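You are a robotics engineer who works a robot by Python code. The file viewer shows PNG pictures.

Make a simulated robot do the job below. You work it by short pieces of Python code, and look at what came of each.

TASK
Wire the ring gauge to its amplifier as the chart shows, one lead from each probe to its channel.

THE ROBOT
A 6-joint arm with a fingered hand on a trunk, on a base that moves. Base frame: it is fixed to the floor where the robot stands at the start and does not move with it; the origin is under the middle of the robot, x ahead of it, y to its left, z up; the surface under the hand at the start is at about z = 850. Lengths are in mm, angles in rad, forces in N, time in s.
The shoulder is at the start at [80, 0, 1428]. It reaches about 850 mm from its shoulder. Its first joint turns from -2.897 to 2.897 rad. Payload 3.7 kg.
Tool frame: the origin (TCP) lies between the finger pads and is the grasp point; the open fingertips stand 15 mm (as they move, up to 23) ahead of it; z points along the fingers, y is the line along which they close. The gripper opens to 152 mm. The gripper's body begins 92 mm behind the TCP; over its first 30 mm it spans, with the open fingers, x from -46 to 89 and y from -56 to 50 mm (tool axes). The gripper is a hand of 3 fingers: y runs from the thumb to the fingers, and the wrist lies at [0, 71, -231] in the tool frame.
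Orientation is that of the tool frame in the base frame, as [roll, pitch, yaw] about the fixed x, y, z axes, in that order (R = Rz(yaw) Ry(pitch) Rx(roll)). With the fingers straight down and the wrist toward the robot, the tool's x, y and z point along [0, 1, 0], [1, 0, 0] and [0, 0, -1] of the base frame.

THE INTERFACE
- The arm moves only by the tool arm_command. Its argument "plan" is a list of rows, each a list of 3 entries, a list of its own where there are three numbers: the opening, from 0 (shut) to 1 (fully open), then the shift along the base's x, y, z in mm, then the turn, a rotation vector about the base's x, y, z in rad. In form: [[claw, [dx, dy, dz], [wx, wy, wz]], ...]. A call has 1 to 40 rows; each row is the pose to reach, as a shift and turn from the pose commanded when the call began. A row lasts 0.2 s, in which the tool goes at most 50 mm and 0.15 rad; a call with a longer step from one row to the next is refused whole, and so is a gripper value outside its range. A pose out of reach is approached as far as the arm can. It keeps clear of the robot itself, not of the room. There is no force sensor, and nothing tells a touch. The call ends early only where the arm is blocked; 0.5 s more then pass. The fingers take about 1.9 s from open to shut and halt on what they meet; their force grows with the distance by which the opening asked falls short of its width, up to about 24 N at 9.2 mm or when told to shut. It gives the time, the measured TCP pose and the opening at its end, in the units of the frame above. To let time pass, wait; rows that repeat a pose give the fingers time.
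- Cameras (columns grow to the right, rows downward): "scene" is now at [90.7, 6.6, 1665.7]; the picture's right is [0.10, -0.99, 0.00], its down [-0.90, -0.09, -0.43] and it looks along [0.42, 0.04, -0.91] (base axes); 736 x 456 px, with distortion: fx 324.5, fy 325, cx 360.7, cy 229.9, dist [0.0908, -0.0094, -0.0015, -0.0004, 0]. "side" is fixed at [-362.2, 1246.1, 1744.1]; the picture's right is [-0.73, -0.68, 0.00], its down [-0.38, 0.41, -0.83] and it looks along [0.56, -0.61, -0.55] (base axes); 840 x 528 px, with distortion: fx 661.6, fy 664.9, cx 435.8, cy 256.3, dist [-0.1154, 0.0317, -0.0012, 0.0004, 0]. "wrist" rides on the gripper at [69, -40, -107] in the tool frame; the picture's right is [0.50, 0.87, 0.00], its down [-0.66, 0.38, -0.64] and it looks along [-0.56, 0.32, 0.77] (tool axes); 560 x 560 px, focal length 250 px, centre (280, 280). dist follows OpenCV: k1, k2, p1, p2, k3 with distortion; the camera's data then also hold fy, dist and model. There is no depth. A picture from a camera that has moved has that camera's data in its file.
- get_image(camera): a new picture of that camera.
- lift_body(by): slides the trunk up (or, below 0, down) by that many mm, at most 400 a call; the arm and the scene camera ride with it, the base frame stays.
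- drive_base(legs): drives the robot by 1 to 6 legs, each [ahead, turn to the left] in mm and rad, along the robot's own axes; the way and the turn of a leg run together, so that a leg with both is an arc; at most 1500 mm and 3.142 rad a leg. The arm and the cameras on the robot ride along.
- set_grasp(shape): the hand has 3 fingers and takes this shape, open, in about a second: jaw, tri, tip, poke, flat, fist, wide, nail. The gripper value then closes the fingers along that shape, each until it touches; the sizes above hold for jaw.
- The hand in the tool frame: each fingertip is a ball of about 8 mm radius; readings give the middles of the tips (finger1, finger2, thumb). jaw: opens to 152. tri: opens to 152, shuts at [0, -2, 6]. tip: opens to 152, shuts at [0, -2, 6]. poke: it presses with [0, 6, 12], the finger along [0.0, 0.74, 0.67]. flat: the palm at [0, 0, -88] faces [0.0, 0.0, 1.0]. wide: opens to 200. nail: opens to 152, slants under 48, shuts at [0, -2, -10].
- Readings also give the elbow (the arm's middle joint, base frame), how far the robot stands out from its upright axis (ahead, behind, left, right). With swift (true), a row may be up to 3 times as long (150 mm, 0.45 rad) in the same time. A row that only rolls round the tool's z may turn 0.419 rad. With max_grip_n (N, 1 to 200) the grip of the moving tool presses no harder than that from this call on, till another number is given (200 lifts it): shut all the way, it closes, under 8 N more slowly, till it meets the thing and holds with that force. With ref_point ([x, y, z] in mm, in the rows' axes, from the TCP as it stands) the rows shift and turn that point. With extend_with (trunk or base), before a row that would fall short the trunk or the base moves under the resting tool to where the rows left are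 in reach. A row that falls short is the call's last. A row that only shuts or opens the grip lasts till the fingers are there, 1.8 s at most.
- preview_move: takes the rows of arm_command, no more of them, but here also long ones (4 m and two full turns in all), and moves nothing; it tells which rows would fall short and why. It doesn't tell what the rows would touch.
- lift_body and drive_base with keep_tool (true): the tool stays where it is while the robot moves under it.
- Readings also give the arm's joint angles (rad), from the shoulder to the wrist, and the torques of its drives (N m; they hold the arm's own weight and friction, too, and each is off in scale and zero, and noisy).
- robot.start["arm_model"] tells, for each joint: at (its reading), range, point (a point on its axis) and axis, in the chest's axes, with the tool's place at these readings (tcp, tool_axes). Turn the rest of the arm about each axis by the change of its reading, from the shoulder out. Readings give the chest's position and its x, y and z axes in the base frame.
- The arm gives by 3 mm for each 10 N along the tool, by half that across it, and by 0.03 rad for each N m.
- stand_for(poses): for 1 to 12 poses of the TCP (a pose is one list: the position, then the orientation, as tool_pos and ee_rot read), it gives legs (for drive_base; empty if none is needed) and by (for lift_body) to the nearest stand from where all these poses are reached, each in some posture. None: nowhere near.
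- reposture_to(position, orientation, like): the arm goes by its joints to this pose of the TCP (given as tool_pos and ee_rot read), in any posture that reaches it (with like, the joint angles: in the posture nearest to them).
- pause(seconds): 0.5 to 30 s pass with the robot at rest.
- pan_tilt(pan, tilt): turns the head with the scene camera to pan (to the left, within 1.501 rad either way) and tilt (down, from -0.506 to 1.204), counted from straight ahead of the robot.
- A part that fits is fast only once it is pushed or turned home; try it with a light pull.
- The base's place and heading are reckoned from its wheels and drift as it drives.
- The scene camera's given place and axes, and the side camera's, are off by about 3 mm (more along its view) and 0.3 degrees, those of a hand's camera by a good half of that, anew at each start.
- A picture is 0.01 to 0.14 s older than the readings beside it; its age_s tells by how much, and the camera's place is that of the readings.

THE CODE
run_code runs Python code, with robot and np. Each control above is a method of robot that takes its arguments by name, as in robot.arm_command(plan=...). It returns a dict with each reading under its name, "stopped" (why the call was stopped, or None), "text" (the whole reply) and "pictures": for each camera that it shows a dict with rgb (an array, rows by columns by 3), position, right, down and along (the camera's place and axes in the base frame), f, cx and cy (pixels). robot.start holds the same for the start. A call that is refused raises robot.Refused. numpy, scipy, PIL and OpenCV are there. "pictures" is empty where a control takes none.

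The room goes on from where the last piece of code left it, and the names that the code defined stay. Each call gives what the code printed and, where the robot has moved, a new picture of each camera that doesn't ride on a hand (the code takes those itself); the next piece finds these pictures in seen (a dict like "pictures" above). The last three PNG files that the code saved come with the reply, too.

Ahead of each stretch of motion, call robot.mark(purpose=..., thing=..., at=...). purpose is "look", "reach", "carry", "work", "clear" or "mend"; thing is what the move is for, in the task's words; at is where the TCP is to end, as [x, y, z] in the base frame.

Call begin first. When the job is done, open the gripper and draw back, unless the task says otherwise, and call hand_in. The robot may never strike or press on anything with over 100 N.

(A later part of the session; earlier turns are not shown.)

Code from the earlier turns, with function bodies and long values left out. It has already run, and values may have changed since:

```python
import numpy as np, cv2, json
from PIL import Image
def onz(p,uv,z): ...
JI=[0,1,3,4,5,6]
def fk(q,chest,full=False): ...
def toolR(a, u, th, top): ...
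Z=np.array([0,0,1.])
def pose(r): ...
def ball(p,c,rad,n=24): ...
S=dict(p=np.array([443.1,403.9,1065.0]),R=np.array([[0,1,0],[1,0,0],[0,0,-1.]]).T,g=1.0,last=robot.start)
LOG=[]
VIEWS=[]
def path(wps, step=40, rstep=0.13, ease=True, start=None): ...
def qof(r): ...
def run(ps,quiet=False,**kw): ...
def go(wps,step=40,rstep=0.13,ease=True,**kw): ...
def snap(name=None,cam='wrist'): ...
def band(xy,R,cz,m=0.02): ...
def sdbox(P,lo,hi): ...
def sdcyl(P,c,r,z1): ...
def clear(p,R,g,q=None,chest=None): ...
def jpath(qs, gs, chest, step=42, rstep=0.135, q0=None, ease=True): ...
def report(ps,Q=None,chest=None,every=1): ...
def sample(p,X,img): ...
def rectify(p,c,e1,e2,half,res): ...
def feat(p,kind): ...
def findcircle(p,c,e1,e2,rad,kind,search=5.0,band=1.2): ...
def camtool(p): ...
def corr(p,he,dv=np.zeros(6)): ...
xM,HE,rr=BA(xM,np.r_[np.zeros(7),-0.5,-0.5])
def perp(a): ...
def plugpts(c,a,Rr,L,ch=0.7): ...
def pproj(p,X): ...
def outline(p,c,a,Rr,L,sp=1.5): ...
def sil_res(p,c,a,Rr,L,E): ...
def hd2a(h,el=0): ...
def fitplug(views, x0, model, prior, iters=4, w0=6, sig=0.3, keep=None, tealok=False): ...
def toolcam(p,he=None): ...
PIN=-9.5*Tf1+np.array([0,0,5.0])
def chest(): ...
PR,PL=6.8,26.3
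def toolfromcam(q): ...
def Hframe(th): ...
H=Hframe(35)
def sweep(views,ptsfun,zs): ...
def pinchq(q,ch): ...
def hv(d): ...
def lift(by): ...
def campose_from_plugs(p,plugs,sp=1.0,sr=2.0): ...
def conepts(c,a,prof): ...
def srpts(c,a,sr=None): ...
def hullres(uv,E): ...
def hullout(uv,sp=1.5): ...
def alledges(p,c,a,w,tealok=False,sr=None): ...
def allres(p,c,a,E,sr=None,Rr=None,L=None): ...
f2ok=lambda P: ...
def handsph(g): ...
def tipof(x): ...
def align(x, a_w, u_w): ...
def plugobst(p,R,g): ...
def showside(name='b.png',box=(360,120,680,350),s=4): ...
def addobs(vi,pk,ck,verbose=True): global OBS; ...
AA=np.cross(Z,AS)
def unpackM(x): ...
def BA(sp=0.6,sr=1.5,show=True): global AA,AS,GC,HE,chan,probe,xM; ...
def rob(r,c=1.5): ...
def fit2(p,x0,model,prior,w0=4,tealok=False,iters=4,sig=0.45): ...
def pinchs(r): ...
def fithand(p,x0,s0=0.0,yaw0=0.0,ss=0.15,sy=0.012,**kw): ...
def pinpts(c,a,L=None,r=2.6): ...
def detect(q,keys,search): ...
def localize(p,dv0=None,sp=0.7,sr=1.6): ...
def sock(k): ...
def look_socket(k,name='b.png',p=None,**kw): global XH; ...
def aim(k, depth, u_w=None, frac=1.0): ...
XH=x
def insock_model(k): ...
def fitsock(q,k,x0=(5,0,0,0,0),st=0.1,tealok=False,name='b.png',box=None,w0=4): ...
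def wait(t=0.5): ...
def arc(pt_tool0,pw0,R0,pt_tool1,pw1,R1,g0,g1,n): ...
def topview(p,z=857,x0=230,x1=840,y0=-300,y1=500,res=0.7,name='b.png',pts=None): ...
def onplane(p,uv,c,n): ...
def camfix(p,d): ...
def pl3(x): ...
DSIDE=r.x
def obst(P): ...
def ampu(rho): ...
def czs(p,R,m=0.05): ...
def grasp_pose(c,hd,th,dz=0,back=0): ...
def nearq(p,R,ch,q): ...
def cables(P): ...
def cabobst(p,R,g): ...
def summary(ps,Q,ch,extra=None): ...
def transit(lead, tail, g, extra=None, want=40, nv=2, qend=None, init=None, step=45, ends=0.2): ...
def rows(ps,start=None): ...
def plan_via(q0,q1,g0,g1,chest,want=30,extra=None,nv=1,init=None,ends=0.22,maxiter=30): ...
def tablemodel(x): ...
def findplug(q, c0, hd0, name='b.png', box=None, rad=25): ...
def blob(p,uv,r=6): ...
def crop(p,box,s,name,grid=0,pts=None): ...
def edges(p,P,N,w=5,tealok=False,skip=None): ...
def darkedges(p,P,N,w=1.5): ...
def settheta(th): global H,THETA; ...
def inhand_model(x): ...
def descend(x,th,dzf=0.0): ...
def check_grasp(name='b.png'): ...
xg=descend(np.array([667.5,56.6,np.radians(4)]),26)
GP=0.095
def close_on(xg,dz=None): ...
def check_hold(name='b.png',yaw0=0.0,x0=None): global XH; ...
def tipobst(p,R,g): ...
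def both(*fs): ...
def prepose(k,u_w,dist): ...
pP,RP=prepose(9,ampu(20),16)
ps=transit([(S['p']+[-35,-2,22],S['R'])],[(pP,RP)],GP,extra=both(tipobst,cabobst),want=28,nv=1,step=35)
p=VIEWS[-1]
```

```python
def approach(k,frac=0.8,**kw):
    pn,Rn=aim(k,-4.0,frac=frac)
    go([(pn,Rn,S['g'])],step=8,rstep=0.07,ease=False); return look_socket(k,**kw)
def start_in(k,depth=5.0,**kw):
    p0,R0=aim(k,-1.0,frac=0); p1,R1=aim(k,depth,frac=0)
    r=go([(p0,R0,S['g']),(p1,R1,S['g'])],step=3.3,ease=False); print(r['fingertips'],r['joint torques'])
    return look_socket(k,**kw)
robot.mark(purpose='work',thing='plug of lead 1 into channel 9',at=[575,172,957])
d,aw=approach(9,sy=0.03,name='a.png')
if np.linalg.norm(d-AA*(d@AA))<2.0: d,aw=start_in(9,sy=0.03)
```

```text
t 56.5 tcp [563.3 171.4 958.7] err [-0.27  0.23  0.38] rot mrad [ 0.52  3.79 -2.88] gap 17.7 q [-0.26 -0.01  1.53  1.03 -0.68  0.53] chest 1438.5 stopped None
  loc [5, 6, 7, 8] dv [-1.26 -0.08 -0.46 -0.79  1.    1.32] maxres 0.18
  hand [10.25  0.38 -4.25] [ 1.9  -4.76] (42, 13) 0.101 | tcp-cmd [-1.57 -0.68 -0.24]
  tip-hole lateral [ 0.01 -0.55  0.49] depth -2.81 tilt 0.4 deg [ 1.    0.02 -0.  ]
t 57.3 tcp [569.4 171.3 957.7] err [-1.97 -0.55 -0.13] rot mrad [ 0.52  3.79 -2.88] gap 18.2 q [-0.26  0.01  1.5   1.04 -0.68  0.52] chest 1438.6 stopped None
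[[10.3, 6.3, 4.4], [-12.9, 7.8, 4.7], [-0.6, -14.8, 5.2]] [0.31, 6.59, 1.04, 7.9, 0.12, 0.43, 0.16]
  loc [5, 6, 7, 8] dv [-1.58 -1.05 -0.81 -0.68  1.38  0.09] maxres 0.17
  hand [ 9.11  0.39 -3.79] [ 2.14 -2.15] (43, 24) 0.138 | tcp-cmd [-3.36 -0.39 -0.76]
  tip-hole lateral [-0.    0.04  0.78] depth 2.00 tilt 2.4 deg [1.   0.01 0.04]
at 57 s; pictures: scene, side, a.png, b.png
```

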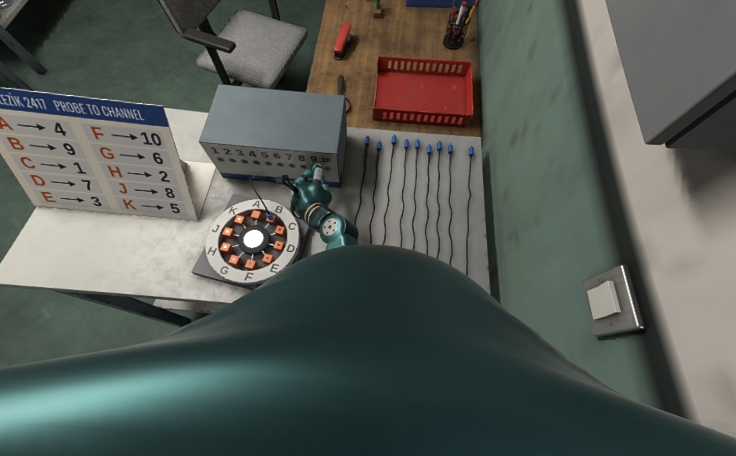

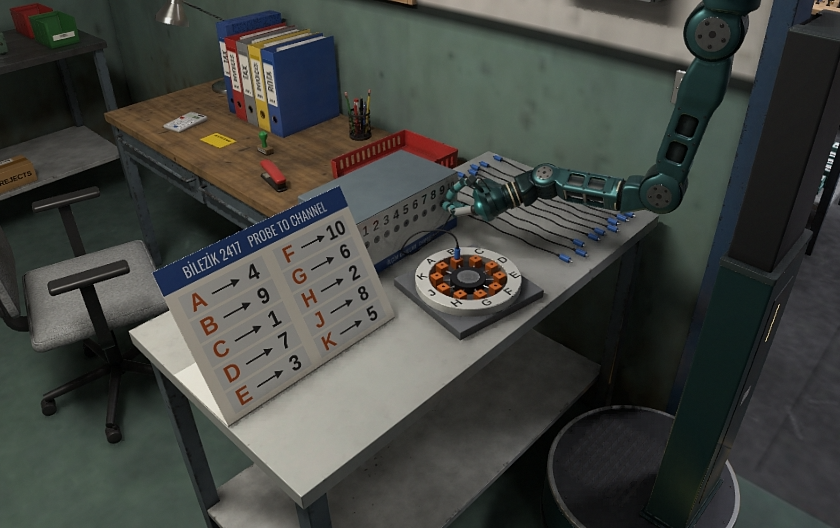

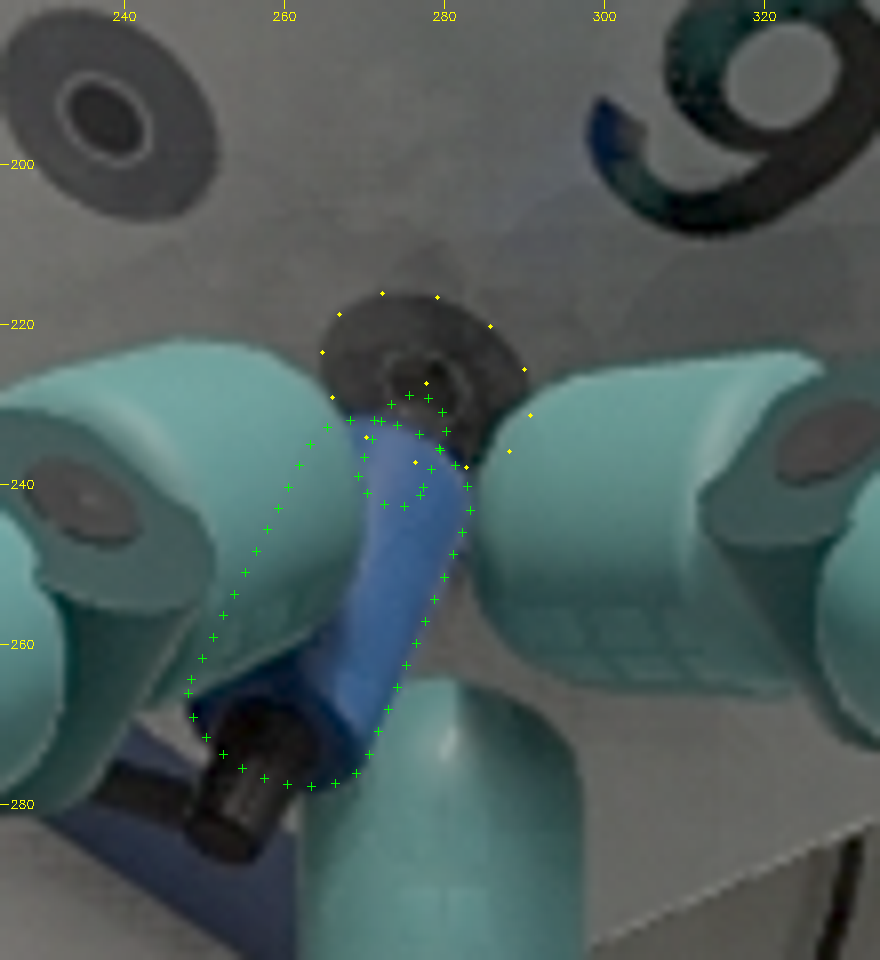

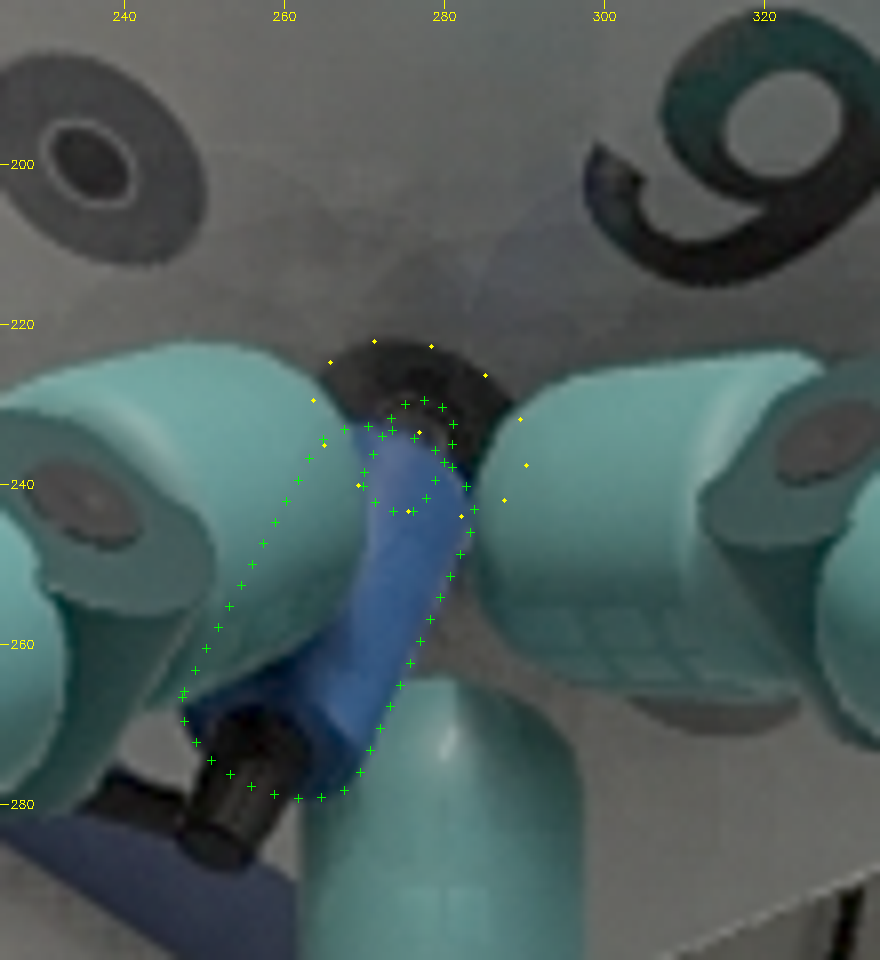

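```python
def force(r1,r0):
    q=qof(r1); p,R,pts,axs=fk(q,np.array([0,0,r1['chest position'][2]]),True); J=np.cross(axs,(p-pts)/1000)
    dt=np.array(r1['joint torques'])[JI]-np.array(r0['joint torques'])[JI]; w=np.array([1/.5,1/.6,1/.4,1/.2,1/.2,1/.1])
    return np.linalg.lstsq(J*w[:,None],dt*w,rcond=None)[0]   # force the hand exerts
rfree=LOG[-2]; print(force(LOG[-1],rfree))
r=go([(S['p']+AA*2.5+[0,0,-0.6],S['R'],GP)],step=1.3,ease=False); print(r['fingertips'],force(r,rfree))
d,aw=look_socket(9,sy=0.03); q=corr(VIEWS[-1],HE,VIEWS[-1]['dv']); fitsock(q,9,(3,0,0,0,0),tealok=f2ok,name=None)
```

```text
[ 3.04  0.05 -0.07]
t 58.2 tcp [573.1 170.4 956.9] err [-0.77 -1.49 -0.33] rot mrad [ 1.83  4.55 -4.17] gap 17.1 q [-0.25  0.02  1.49  1.05 -0.68  0.51] chest 1438.5 stopped None
[[10.3, 6.3, 4.4], [-10.7, 7.0, 5.2], [-0.2, -14.1, 4.5]] [ 2.76  0.31 -1.15]
  loc [5, 6, 7, 8] dv [-1.55 -0.3  -1.07 -0.73  1.49  0.92] maxres 0.17
  hand [24.56  0.   -3.79] [0. 0.] (0, 0) nan | tcp-cmd [-2.08 -2.11 -0.79]
  tip-hole lateral [ 0.07 -4.04  1.57] depth 21.08 tilt 4.9 deg [ 1.   -0.04  0.07]
  in socket 9 depth 6.00 tilt deg [0. 0.] off [0. 0.] {'n': (0, 0), 'mad': nan, 'sd': array([5.  , 0.1 , 0.1 , 0.25, 0.25])}
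at 58 s; pictures: scene, side, b.png
```

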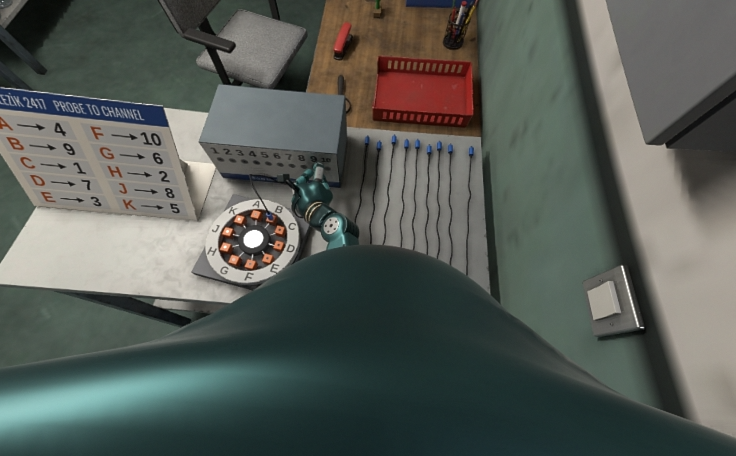

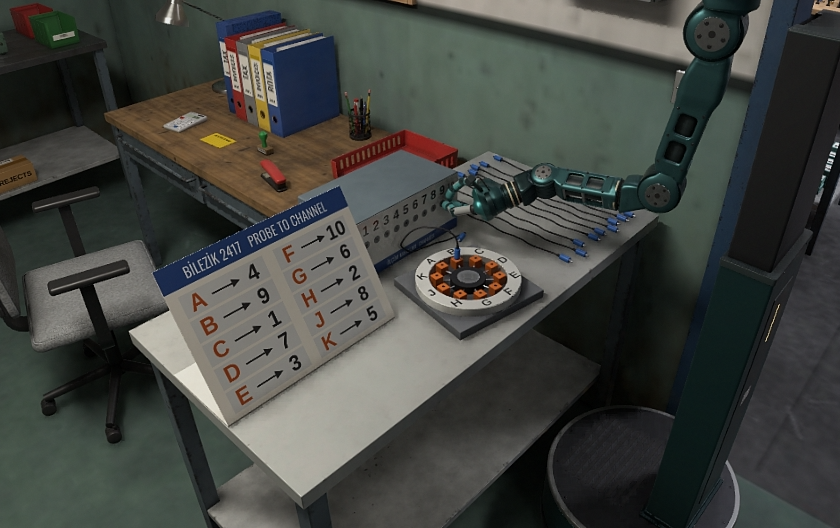

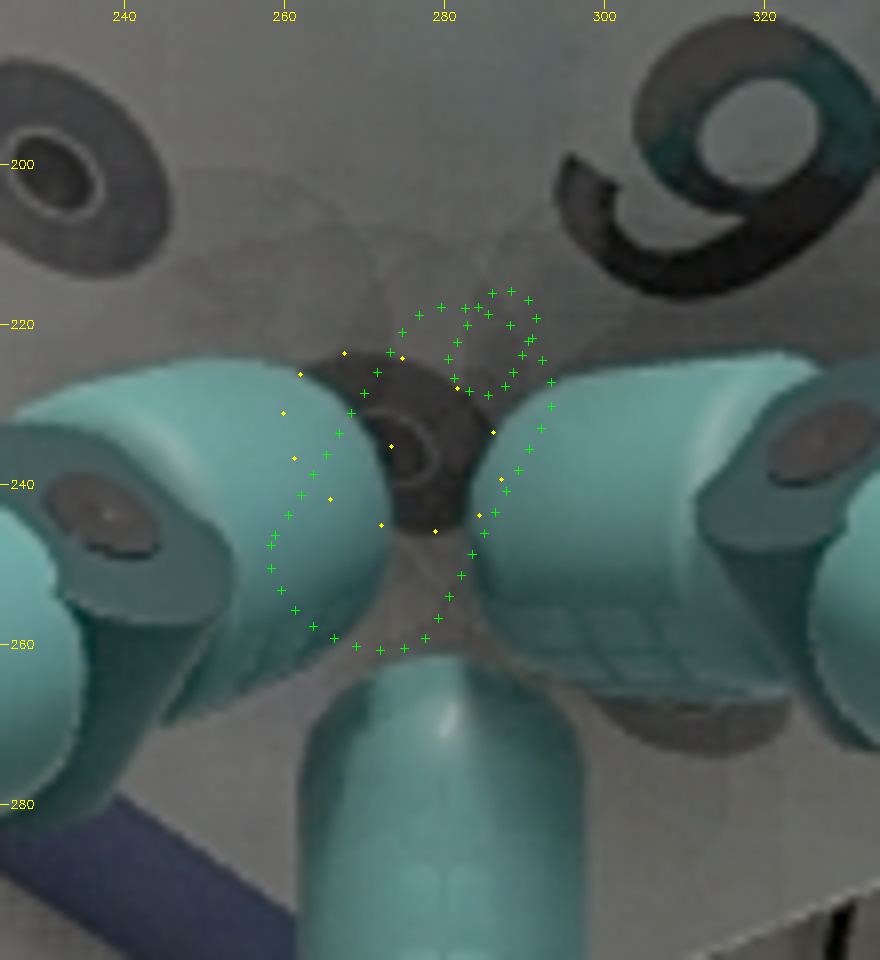

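```python
sd=camfix(snap(cam='side'),DSIDE); crop(sd,(395,195,505,275),10,'a.png',10)
u=blob(sd,np.array([461.5,236.]),6); print(u,onz(sd,u,857))
p=VIEWS[-1]; Image.fromarray(p['rgb']).resize((1120,1120),Image.BICUBIC).save('b.png')
_=topview(sd,x0=400,x1=640,y0=60,y1=400,res=0.35,name='c.png')
```

```text
[461.04 236.02] [[551.97 153.43 857.  ]]
at 59 s; pictures: a.png, b.png, c.png
```

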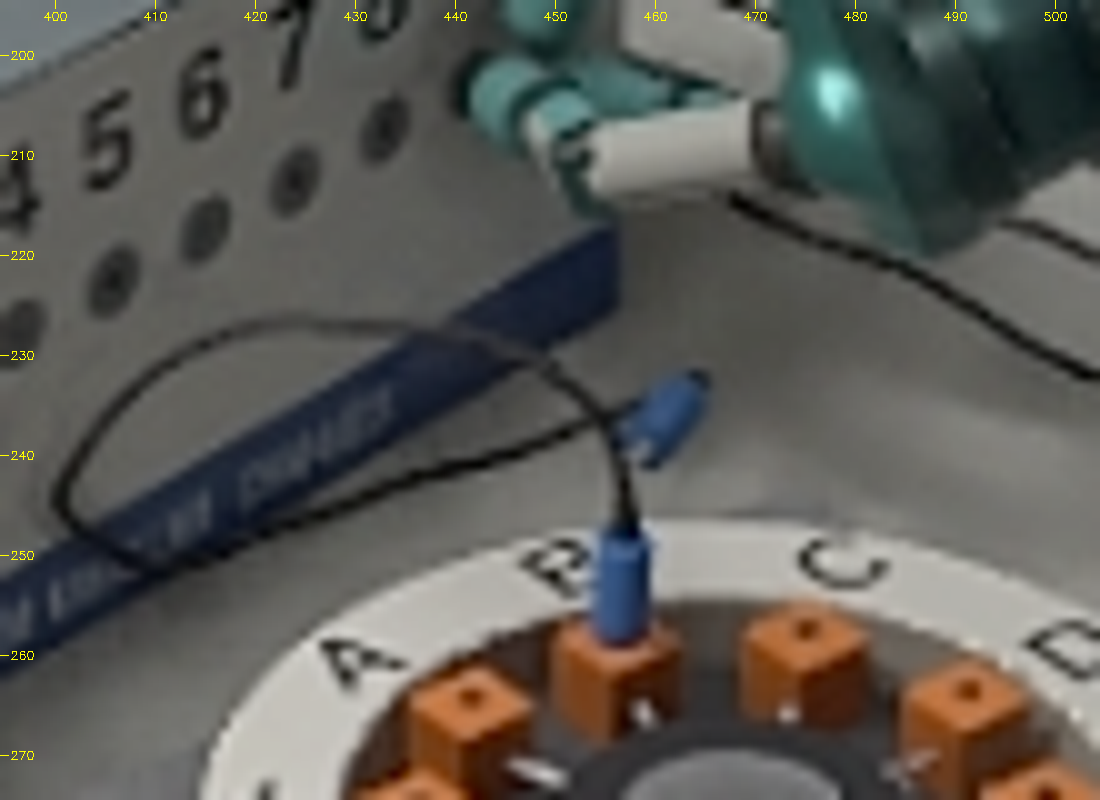

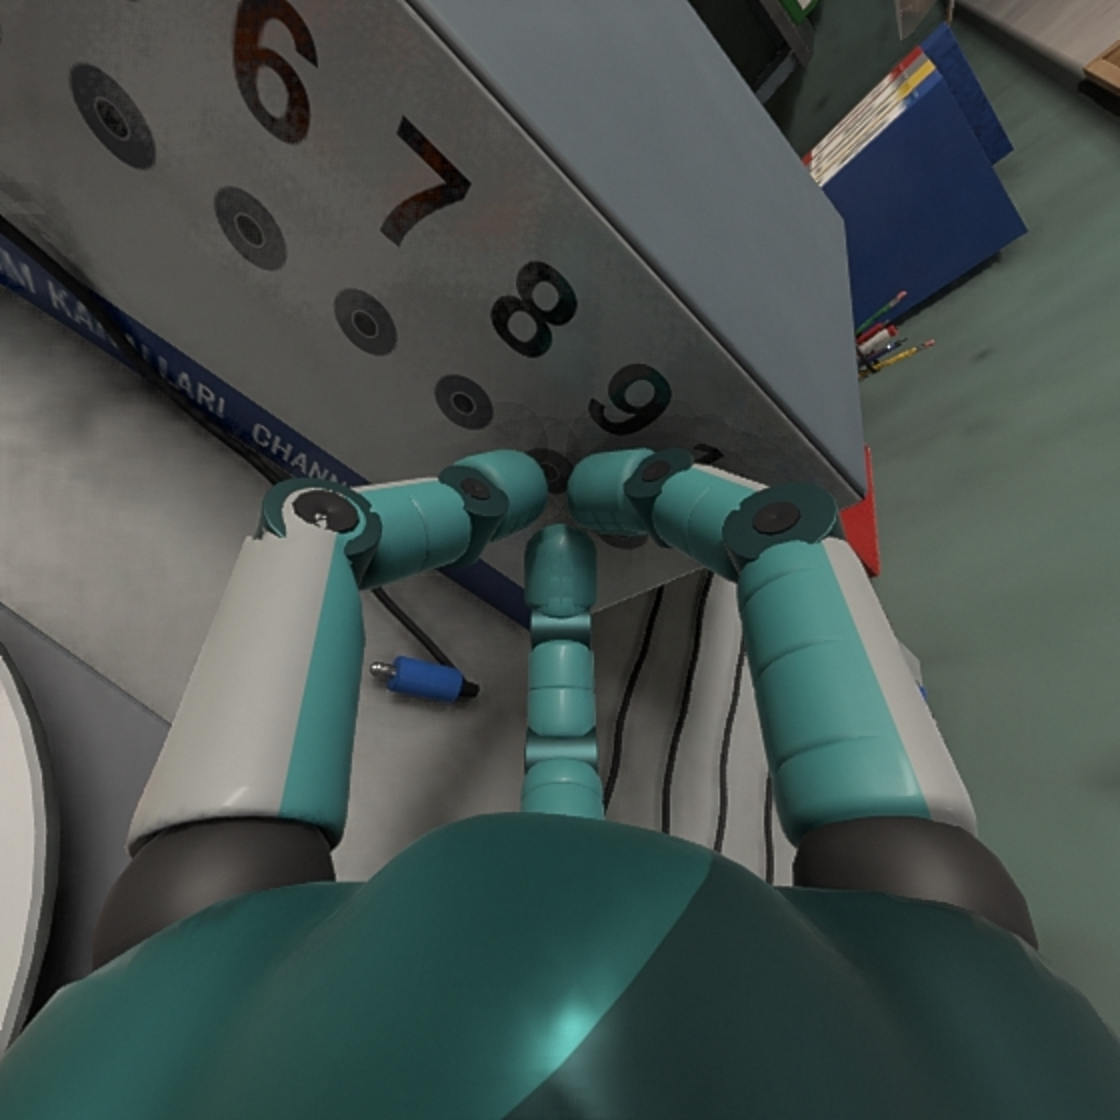

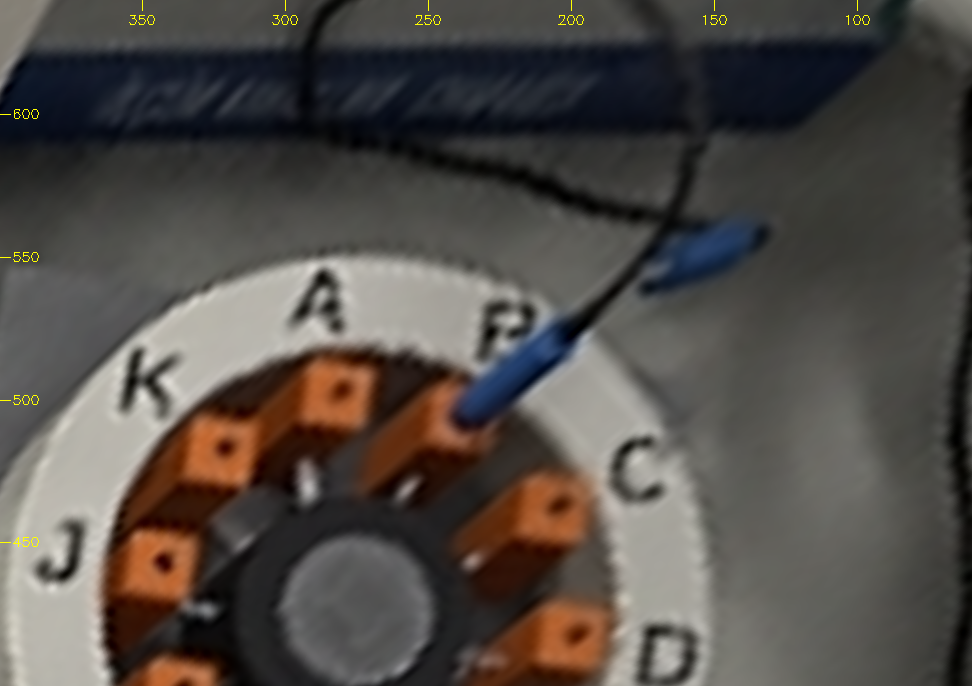

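```python
q=corr(p,HE,p['dv']); xF=findplug(q,np.array([552,153]),np.radians(110),rad=8,name='a.png')
print(onz(q,[(228,334),(210,318),(188,296),(140,243),(100,210)],852.5))
for th in (26,35,45):
    for dy in (0,-10,-20,-30):
        a0=hd2a(xF[2]); pin=np.r_[xF[:2],859.8]-a0*7.3; R=toolR(hd2a(xF[2]+np.radians(dy)),Z,th,'f1'); pp=pin-R@PIN
        print(th,dy,czs(pp,R),{k:round(v) for k,v in clear(pp,R,0.18).items() if v<40})
```

```text
plug [552.56 156.38] hd 106.9 (73, 9) 0.202 | free fit [553.55 155.87 853.62] [102.5  -18.12] sd z 1.2
[[564.69 145.21 852.5 ]
 [568.39 165.62 852.5 ]
 [574.51 190.5  852.5 ]
 [590.56 243.61 852.5 ]
 [595.07 278.89 852.5 ]]
26 0 None {'table': -3, 'amp': -12}
26 -10 None {'table': -3, 'amp': -8}
26 -20 (1300, 1300) {'table': -3, 'amp': -1}
26 -30 (1330, 1350) {'table': -3, 'amp': 7}
35 0 None {'table': -3, 'amp': -12}
35 -10 None {'table': -3, 'amp': -8}
35 -20 (1330, 1330) {'table': -3, 'amp': -1}
35 -30 (1350, 1370) {'table': -3, 'amp': 7}
45 0 None {'table': -3, 'amp': -12}
45 -10 (1310, 1310) {'table': -3, 'amp': -8}
45 -20 (1350, 1350) {'table': -3, 'amp': -2}
45 -30 (1360, 1390) {'table': -3, 'amp': 6}
at 59 s; pictures: a.png
```

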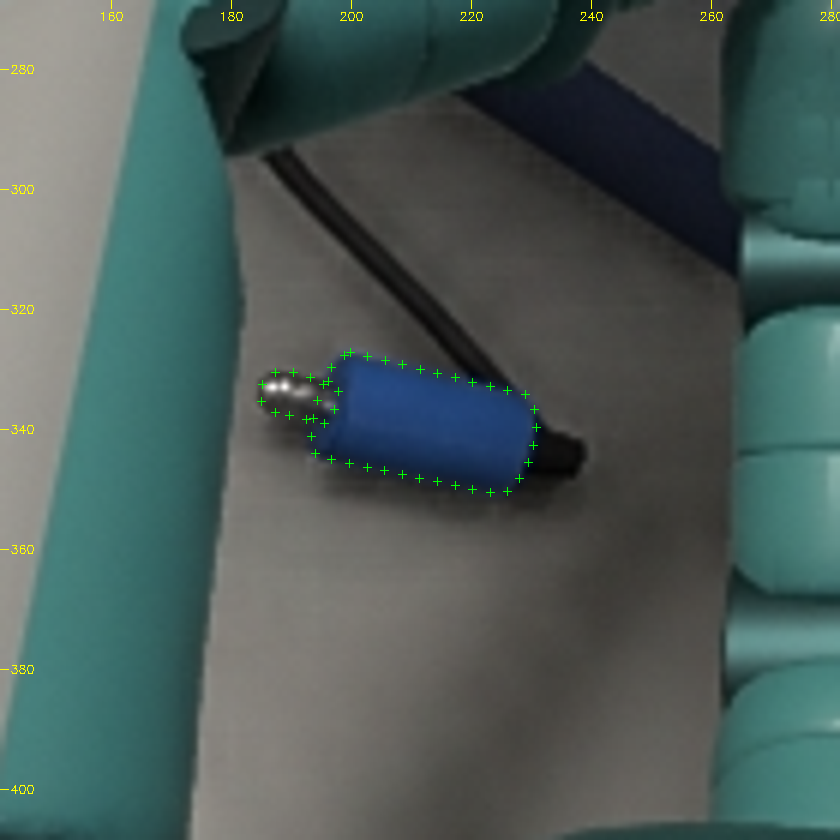

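```python
import inspect, types
fn=[(k,v) for k,v in globals().items() if isinstance(v,types.FunctionType)]
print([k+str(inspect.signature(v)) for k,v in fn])
for c in ['scene','side','wrist']:
    p=snap('now_'+c,c)
print(S.keys())
```

```text
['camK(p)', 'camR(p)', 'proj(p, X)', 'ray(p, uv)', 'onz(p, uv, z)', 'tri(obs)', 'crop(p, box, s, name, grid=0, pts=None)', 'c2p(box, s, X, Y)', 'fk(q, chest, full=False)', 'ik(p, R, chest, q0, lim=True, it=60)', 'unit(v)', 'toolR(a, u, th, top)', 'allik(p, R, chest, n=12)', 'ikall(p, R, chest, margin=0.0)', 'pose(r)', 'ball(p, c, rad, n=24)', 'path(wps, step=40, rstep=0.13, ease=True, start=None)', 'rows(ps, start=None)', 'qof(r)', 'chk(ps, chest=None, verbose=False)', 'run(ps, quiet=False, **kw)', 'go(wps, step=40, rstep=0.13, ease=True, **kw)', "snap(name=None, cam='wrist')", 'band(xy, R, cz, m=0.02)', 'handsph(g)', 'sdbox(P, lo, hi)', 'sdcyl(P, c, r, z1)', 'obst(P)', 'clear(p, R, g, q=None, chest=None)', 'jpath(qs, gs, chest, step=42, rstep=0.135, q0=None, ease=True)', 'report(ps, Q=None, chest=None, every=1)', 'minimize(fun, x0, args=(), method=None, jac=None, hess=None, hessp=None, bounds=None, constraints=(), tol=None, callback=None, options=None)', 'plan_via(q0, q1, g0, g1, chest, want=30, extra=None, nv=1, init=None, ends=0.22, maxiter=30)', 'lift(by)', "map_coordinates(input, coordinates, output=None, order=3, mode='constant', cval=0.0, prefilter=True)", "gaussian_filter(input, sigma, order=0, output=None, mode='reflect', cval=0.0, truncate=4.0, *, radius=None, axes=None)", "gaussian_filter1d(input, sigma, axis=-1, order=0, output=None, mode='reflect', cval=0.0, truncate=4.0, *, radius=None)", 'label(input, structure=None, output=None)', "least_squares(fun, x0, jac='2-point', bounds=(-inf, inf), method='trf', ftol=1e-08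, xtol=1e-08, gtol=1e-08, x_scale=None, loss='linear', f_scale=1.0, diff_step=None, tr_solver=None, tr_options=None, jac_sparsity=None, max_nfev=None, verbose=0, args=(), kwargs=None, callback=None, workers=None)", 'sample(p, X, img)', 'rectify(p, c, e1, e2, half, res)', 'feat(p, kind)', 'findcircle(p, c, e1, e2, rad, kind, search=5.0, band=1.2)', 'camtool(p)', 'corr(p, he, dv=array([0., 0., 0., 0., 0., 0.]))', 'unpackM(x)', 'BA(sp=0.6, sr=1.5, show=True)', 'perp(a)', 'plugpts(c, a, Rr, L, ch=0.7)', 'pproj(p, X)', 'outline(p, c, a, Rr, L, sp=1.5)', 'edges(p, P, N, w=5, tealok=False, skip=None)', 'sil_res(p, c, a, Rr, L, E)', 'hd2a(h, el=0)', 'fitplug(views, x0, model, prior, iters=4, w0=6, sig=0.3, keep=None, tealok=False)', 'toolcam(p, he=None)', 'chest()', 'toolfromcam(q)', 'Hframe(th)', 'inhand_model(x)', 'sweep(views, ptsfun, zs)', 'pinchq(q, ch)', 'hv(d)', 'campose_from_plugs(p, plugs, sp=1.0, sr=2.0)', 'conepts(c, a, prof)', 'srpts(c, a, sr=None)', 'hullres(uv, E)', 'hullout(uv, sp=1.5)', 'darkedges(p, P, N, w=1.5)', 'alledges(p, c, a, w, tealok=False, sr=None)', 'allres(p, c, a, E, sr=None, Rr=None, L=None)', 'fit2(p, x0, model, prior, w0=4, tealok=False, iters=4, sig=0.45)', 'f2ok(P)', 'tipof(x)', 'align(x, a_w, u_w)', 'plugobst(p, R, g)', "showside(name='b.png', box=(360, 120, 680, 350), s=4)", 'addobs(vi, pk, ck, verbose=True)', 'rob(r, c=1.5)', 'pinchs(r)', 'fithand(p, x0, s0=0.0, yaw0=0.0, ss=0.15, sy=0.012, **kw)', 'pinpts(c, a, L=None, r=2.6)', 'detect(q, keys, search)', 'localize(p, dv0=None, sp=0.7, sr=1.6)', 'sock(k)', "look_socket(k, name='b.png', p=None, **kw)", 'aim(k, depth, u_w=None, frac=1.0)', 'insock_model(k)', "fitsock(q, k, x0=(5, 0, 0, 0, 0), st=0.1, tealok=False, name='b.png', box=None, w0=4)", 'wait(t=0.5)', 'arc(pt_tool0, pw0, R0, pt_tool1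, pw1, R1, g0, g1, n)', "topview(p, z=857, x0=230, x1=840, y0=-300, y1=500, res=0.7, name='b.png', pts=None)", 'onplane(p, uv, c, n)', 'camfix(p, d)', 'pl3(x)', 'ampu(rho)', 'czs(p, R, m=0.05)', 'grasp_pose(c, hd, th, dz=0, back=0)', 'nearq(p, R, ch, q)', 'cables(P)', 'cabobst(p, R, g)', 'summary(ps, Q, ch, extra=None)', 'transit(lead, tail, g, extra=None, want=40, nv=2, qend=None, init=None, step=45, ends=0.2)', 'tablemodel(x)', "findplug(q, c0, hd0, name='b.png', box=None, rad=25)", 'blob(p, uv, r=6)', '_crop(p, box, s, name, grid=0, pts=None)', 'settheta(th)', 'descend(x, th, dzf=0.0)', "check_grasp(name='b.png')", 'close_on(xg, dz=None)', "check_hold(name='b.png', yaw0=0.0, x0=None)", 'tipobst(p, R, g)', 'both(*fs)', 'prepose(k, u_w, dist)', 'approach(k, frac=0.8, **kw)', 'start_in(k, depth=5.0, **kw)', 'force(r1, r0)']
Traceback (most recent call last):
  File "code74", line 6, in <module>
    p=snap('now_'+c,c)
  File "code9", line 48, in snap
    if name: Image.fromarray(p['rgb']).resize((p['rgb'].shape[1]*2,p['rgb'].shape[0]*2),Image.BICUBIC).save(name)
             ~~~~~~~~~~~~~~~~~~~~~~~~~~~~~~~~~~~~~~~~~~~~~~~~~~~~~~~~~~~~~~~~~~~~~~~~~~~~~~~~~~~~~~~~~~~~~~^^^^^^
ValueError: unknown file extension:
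at 59 s; pictures: none, as the robot has not moved
```

```python
PS={}
for c in ['scene','side','wrist']:
    PS[c]=snap('now_'+c+'.png',c)
print(S.keys())
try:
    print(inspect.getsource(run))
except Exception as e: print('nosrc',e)
import linecache
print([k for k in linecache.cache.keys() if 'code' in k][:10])
```

```text
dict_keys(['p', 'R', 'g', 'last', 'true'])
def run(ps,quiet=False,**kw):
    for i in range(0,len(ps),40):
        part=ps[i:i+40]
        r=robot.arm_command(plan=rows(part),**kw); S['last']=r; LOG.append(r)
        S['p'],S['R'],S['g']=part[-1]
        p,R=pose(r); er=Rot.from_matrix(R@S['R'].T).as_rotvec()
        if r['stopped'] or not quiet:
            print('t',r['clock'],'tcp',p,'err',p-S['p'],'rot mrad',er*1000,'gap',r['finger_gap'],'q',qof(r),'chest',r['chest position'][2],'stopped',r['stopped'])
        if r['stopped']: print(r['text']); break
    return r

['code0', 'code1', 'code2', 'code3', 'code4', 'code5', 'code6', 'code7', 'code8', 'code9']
at 59 s; pictures: now_scene.png, now_side.png, now_wrist.png
```

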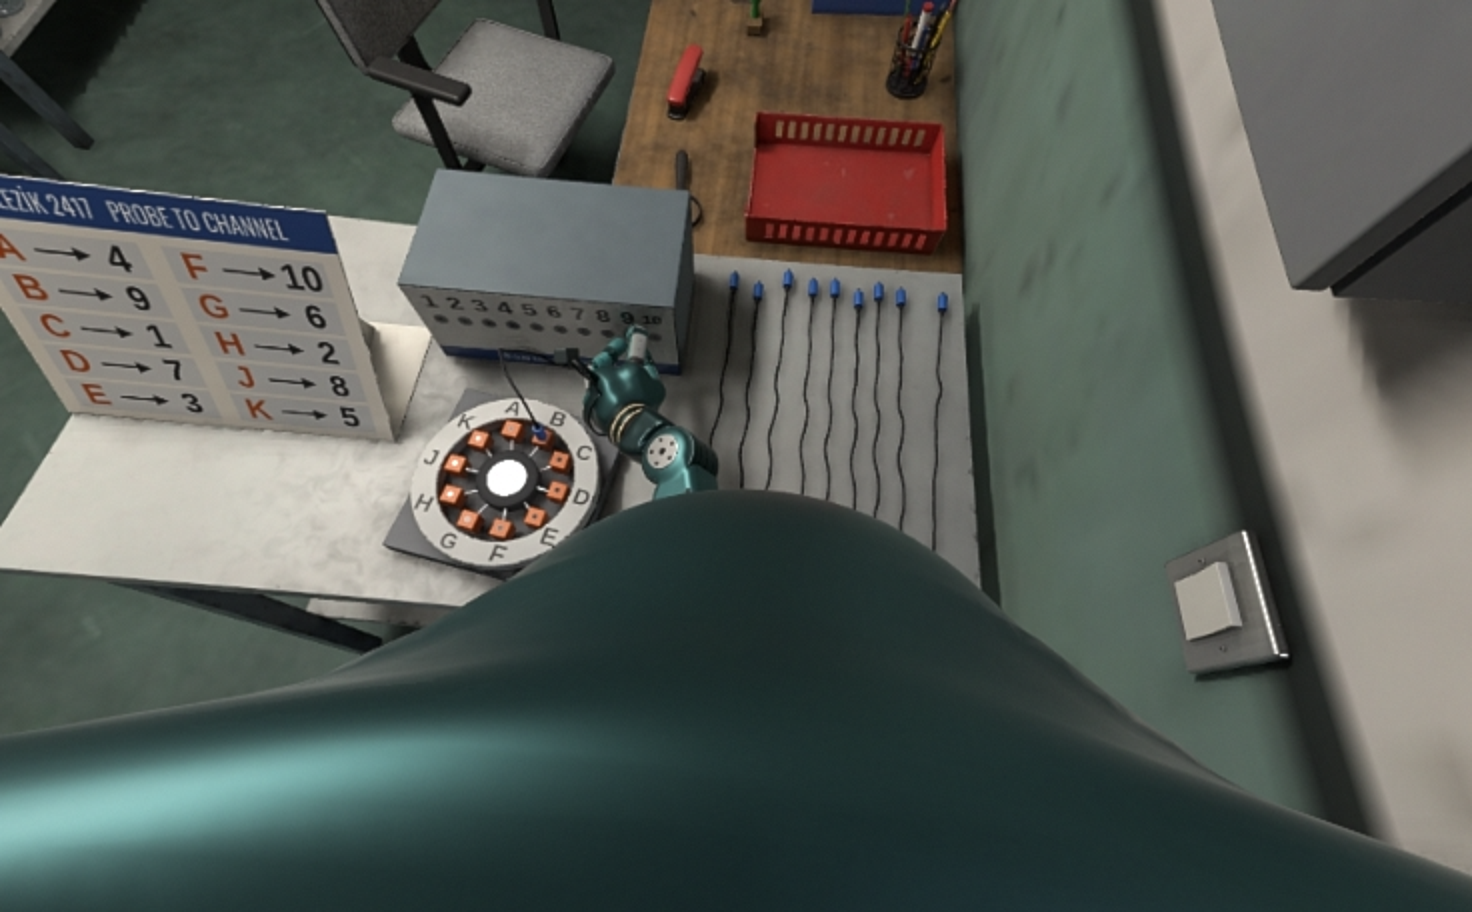

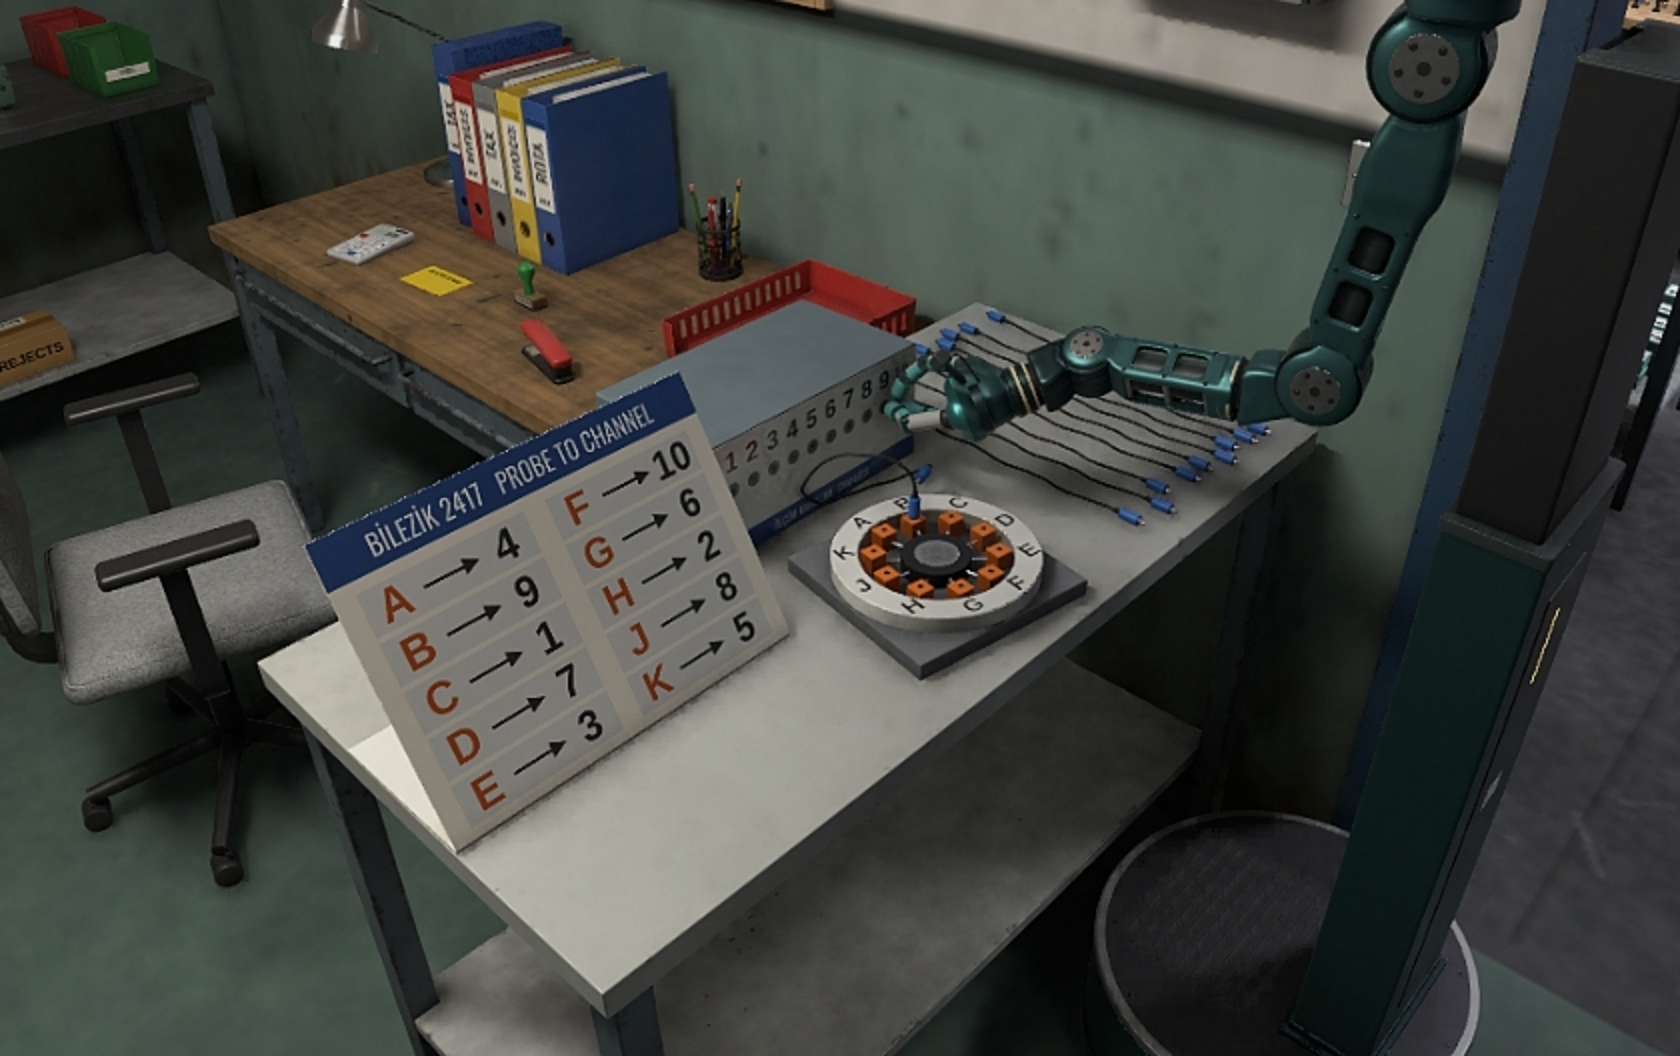

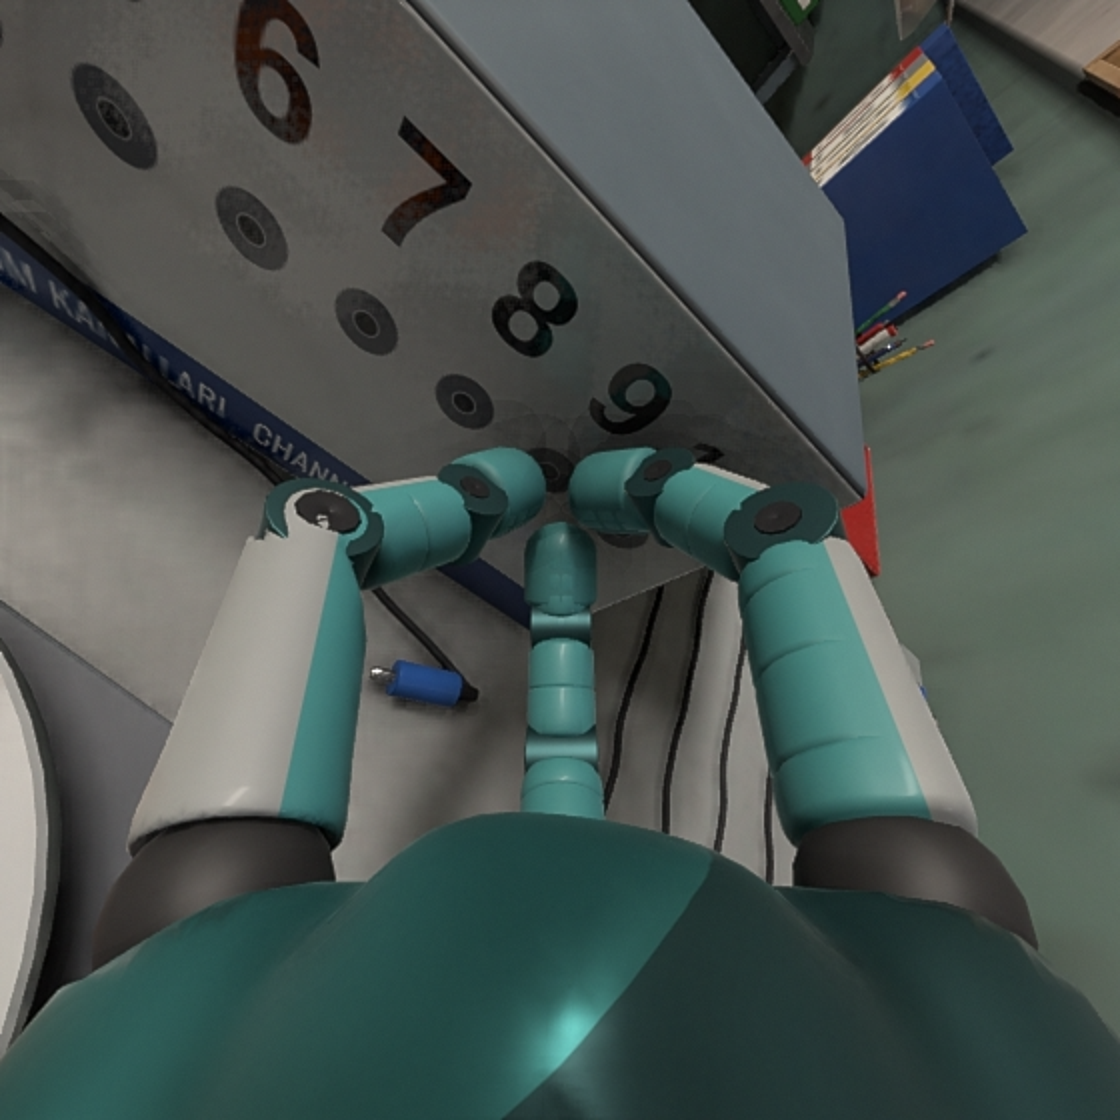

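```python
for i,r in enumerate(LOG):
    print(i,r['clock'],r['tool_pos'],r['finger_gap'],r.get('fingertips'),r['shape'],r['stopped'])
```

```text
0 1.1 [443.6, 404.3, 1099.7] 152.1 [[73.1, 42.3, 5.9], [-72.8, 42.0, 6.1], [-0.1, -84.1, 6.3]] jaw None
1 2.8 [489.7, 332.5, 987.4] 86.3 [[42.6, 24.7, 5.5], [-42.2, 25.5, 5.9], [0.1, -52.0, 5.6]] jaw None
2 4.1 [475.2, 230.6, 956.5] 48.8 [[26.2, 14.9, 5.0], [-26.1, 15.4, 6.0], [0.6, -32.4, 6.7]] jaw None
3 5.6 [401.9, 150.2, 945.0] 36.0 [[21.9, 12.6, 5.4], [-22.1, 12.8, 6.1], [-0.6, -26.6, 5.9]] jaw None
4 7.3 [309.5, 99.7, 890.8] 27.2 [[16.4, 10.1, 5.8], [-17.2, 9.8, 5.3], [1.2, -20.7, 5.8]] jaw None
5 8.3 [301.7, 100.4, 875.1] 27.3 [[17.8, 10.4, 6.3], [-18.8, 11.3, 5.9], [0.3, -22.3, 6.0]] jaw None
6 9.5 [305.1, 98.0, 872.1] 6.7 [[5.7, 2.6, 6.2], [-12.3, 6.9, 6.9], [0.3, -15.2, 7.7]] jaw None
7 10.5 [304.0, 98.6, 889.5] 0.0 [[2.4, 1.7, 5.3], [-10.0, 5.8, 8.2], [-0.7, -10.6, 7.9]] jaw None
8 11.5 [303.8, 98.6, 889.5] 27.8 [[19.7, 11.2, 5.8], [-18.9, 10.3, 5.8], [0.0, -22.0, 5.8]] jaw None
9 12.3 [301.8, 95.8, 891.9] 27.9 [[19.7, 11.2, 5.8], [-18.9, 10.3, 5.8], [0.0, -22.0, 5.8]] jaw None
10 13.2 [300.1, 94.6, 875.4] 27.9 [[19.7, 11.2, 5.8], [-18.9, 10.3, 5.8], [0.0, -22.0, 5.8]] jaw None
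11 13.9 [301.3, 97.5, 872.1] 23.8 [[14.8, 9.3, 4.5], [-15.3, 7.5, 5.8], [-0.2, -17.9, 5.5]] jaw None
12 14.8 [300.1, 96.7, 869.4] 17.3 [[5.5, 3.0, 0.7], [-11.2, 6.0, 3.8], [-0.1, -15.7, 5.2]] jaw None
13 16.2 [300.3, 96.1, 885.7] 13.8 [[0.8, 1.4, -0.9], [-8.4, 5.5, 4.0], [-0.9, -11.3, 3.3]] jaw None
14 17.2 [300.4, 96.1, 885.8] 28.6 [[19.2, 11.5, 6.2], [-18.8, 11.7, 5.4], [1.1, -22.0, 7.3]] jaw None
15 17.8 [297.6, 99.7, 885.7] 28.5 [[19.2, 11.5, 6.2], [-18.8, 11.7, 5.4], [1.1, -22.0, 7.3]] jaw None
16 18.7 [297.5, 99.0, 869.9] 27.8 [[19.2, 11.5, 6.2], [-18.2, 11.2, 5.1], [0.5, -20.3, 5.1]] jaw None
17 19.9 [297.8, 100.7, 869.0] 20.1 [[12.3, 7.4, 4.1], [-14.6, 7.4, 4.5], [-0.3, -16.1, 5.2]] jaw None
18 21.4 [297.0, 101.5, 885.3] 18.4 [[11.2, 6.5, 4.1], [-12.9, 8.0, 5.0], [-0.1, -15.8, 5.4]] jaw None
19 23.4 [114.3, 121.4, 908.0] 17.1 [[11.2, 6.5, 4.1], [-12.9, 8.0, 5.0], [-0.1, -15.8, 5.4]] jaw None
20 26.2 [348.4, 290.1, 972.6] 16.6 [[9.6, 6.4, 4.0], [-12.4, 7.1, 5.4], [0.5, -15.1, 4.9]] jaw None
21 28.3 [446.9, 277.5, 939.7] 16.2 [[9.6, 6.4, 4.0], [-12.4, 7.1, 5.4], [0.5, -15.1, 4.9]] jaw None
22 29.2 [445.7, 276.9, 929.4] 16.7 [[9.6, 6.4, 4.0], [-12.4, 7.1, 5.4], [0.5, -15.1, 4.9]] jaw None
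23 30.4 [444.3, 275.8, 921.2] 16.8 [[9.6, 6.4, 4.0], [-12.4, 7.1, 5.4], [-0.1, -16.1, 5.0]] jaw None
24 31.7 [446.8, 276.8, 916.2] 15.0 [[2.6, 1.2, -0.5], [-11.0, 6.7, 3.3], [0.1, -13.2, 4.1]] jaw None
25 32.7 [449.2, 276.6, 917.9] 22.4 [[5.9, 4.2, 1.4], [-14.5, 8.2, 3.9], [0.2, -16.9, 4.5]] jaw None
26 33.7 [450.8, 278.0, 919.0] 26.1 [[15.6, 9.0, 4.2], [-17.5, 10.0, 5.3], [-0.7, -19.5, 6.3]] jaw None
27 35.4 [462.9, 280.9, 924.6] 27.4 [[18.8, 11.4, 5.6], [-17.5, 10.0, 5.3], [0.2, -20.9, 5.7]] jaw None
28 37.3 [457.6, 279.4, 922.6] 14.6 [[8.0, 5.8, 3.9], [-12.3, 7.3, 5.3], [-0.1, -14.6, 5.0]] jaw None
29 38.3 [458.0, 278.9, 920.9] 15.6 [[8.0, 5.8, 3.9], [-12.0, 7.2, 3.6], [-0.1, -14.6, 5.0]] jaw None
30 39.2 [456.3, 278.2, 921.3] 15.2 [[8.0, 5.8, 3.9], [-12.0, 7.2, 3.6], [-0.1, -14.6, 5.0]] jaw None
31 40.3 [455.5, 278.7, 917.5] 15.3 [[8.0, 5.8, 3.9], [-12.0, 7.2, 3.6], [-0.1, -14.6, 5.0]] jaw None
32 40.8 [456.7, 278.9, 916.7] 15.3 [[8.0, 5.8, 3.9], [-12.0, 7.2, 3.6], [-0.1, -14.6, 5.0]] jaw None
33 41.8 [455.2, 278.2, 917.2] 14.6 [[7.8, 5.9, 5.0], [-12.0, 7.2, 3.6], [-0.1, -14.6, 5.0]] jaw None
34 43.4 [454.4, 278.2, 950.6] 39.2 [[24.2, 13.5, 6.1], [-24.3, 13.9, 6.2], [-0.1, -27.4, 6.1]] jaw None
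35 49.6 [643.4, 53.4, 926.3] 27.9 [[18.9, 11.3, 5.9], [-18.5, 11.4, 5.5], [0.0, -22.3, 5.8]] jaw None
36 50.6 [641.9, 52.4, 884.9] 27.9 [[18.9, 11.3, 5.9], [-18.5, 11.4, 5.5], [0.0, -22.3, 5.8]] jaw None
37 51.6 [660.1, 56.1, 871.4] 27.9 [[18.9, 11.3, 5.9], [-18.1, 11.0, 5.8], [0.0, -22.3, 5.8]] jaw None
38 52.9 [659.4, 57.4, 870.5] 20.3 [[11.0, 6.3, 4.3], [-13.1, 7.1, 5.3], [-0.1, -15.8, 5.2]] jaw None
39 53.8 [651.9, 57.0, 886.7] 20.4 [[11.0, 6.3, 4.3], [-12.7, 8.4, 5.2], [-0.1, -15.8, 5.2]] jaw None
40 55.8 [547.5, 171.2, 958.4] 17.7 [[10.3, 6.3, 4.4], [-12.9, 7.8, 4.7], [-0.6, -14.8, 5.2]] jaw None
41 56.5 [563.3, 171.4, 958.7] 17.7 [[10.3, 6.3, 4.4], [-12.9, 7.8, 4.7], [-0.6, -14.8, 5.2]] jaw None
42 57.3 [569.4, 171.3, 957.7] 18.2 [[10.3, 6.3, 4.4], [-12.9, 7.8, 4.7], [-0.6, -14.8, 5.2]] jaw None
43 58.2 [573.1, 170.4, 956.9] 17.1 [[10.3, 6.3, 4.4], [-10.7, 7.0, 5.2], [-0.2, -14.1, 4.5]] jaw None
at 59 s; pictures: none, as the robot has not moved
```

```python
for i,v in enumerate(VIEWS): print(i,v['r']['clock'],end=' | ')
sel=[i for i,v in enumerate(VIEWS) if 55.5<v['r']['clock']<58.3]
print(sel)
seenc=set(); ims=[]
for i in sel:
    v=VIEWS[i]
    if v['r']['clock'] in seenc: continue
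    seenc.add(v['r']['clock'])
    ims.append(crop(v,(240,205,320,285),10,'t.png',10))
print(len(ims))
Image.fromarray(np.vstack([np.hstack(ims[:2]),np.hstack(ims[2:4])])).save('b.png')
import os; os.remove('t.png')
```

```text
0 0.0 | 1 1.1 | 2 2.8 | 3 4.1 | 4 5.6 | 5 7.3 | 6 8.3 | 7 9.5 | 8 10.5 | 9 11.5 | 10 13.2 | 11 13.9 | 12 14.8 | 13 15.3 | 14 16.2 | 15 17.2 | 16 18.7 | 17 20.4 | 18 21.4 | 19 23.4 | 20 26.2 | 21 28.3 | 22 29.2 | 23 30.4 | 24 31.7 | 25 32.7 | 26 33.7 | 27 35.4 | 28 37.3 | 29 38.3 | 30 39.2 | 31 40.3 | 32 40.8 | 33 41.8 | 34 43.4 | 35 49.6 | 36 50.6 | 37 51.6 | 38 53.8 | 39 55.8 | 40 56.5 | 41 57.3 | 42 58.2 | 43 58.2 | [39, 40, 41, 42, 43]
4
at 59 s; pictures: b.png
```

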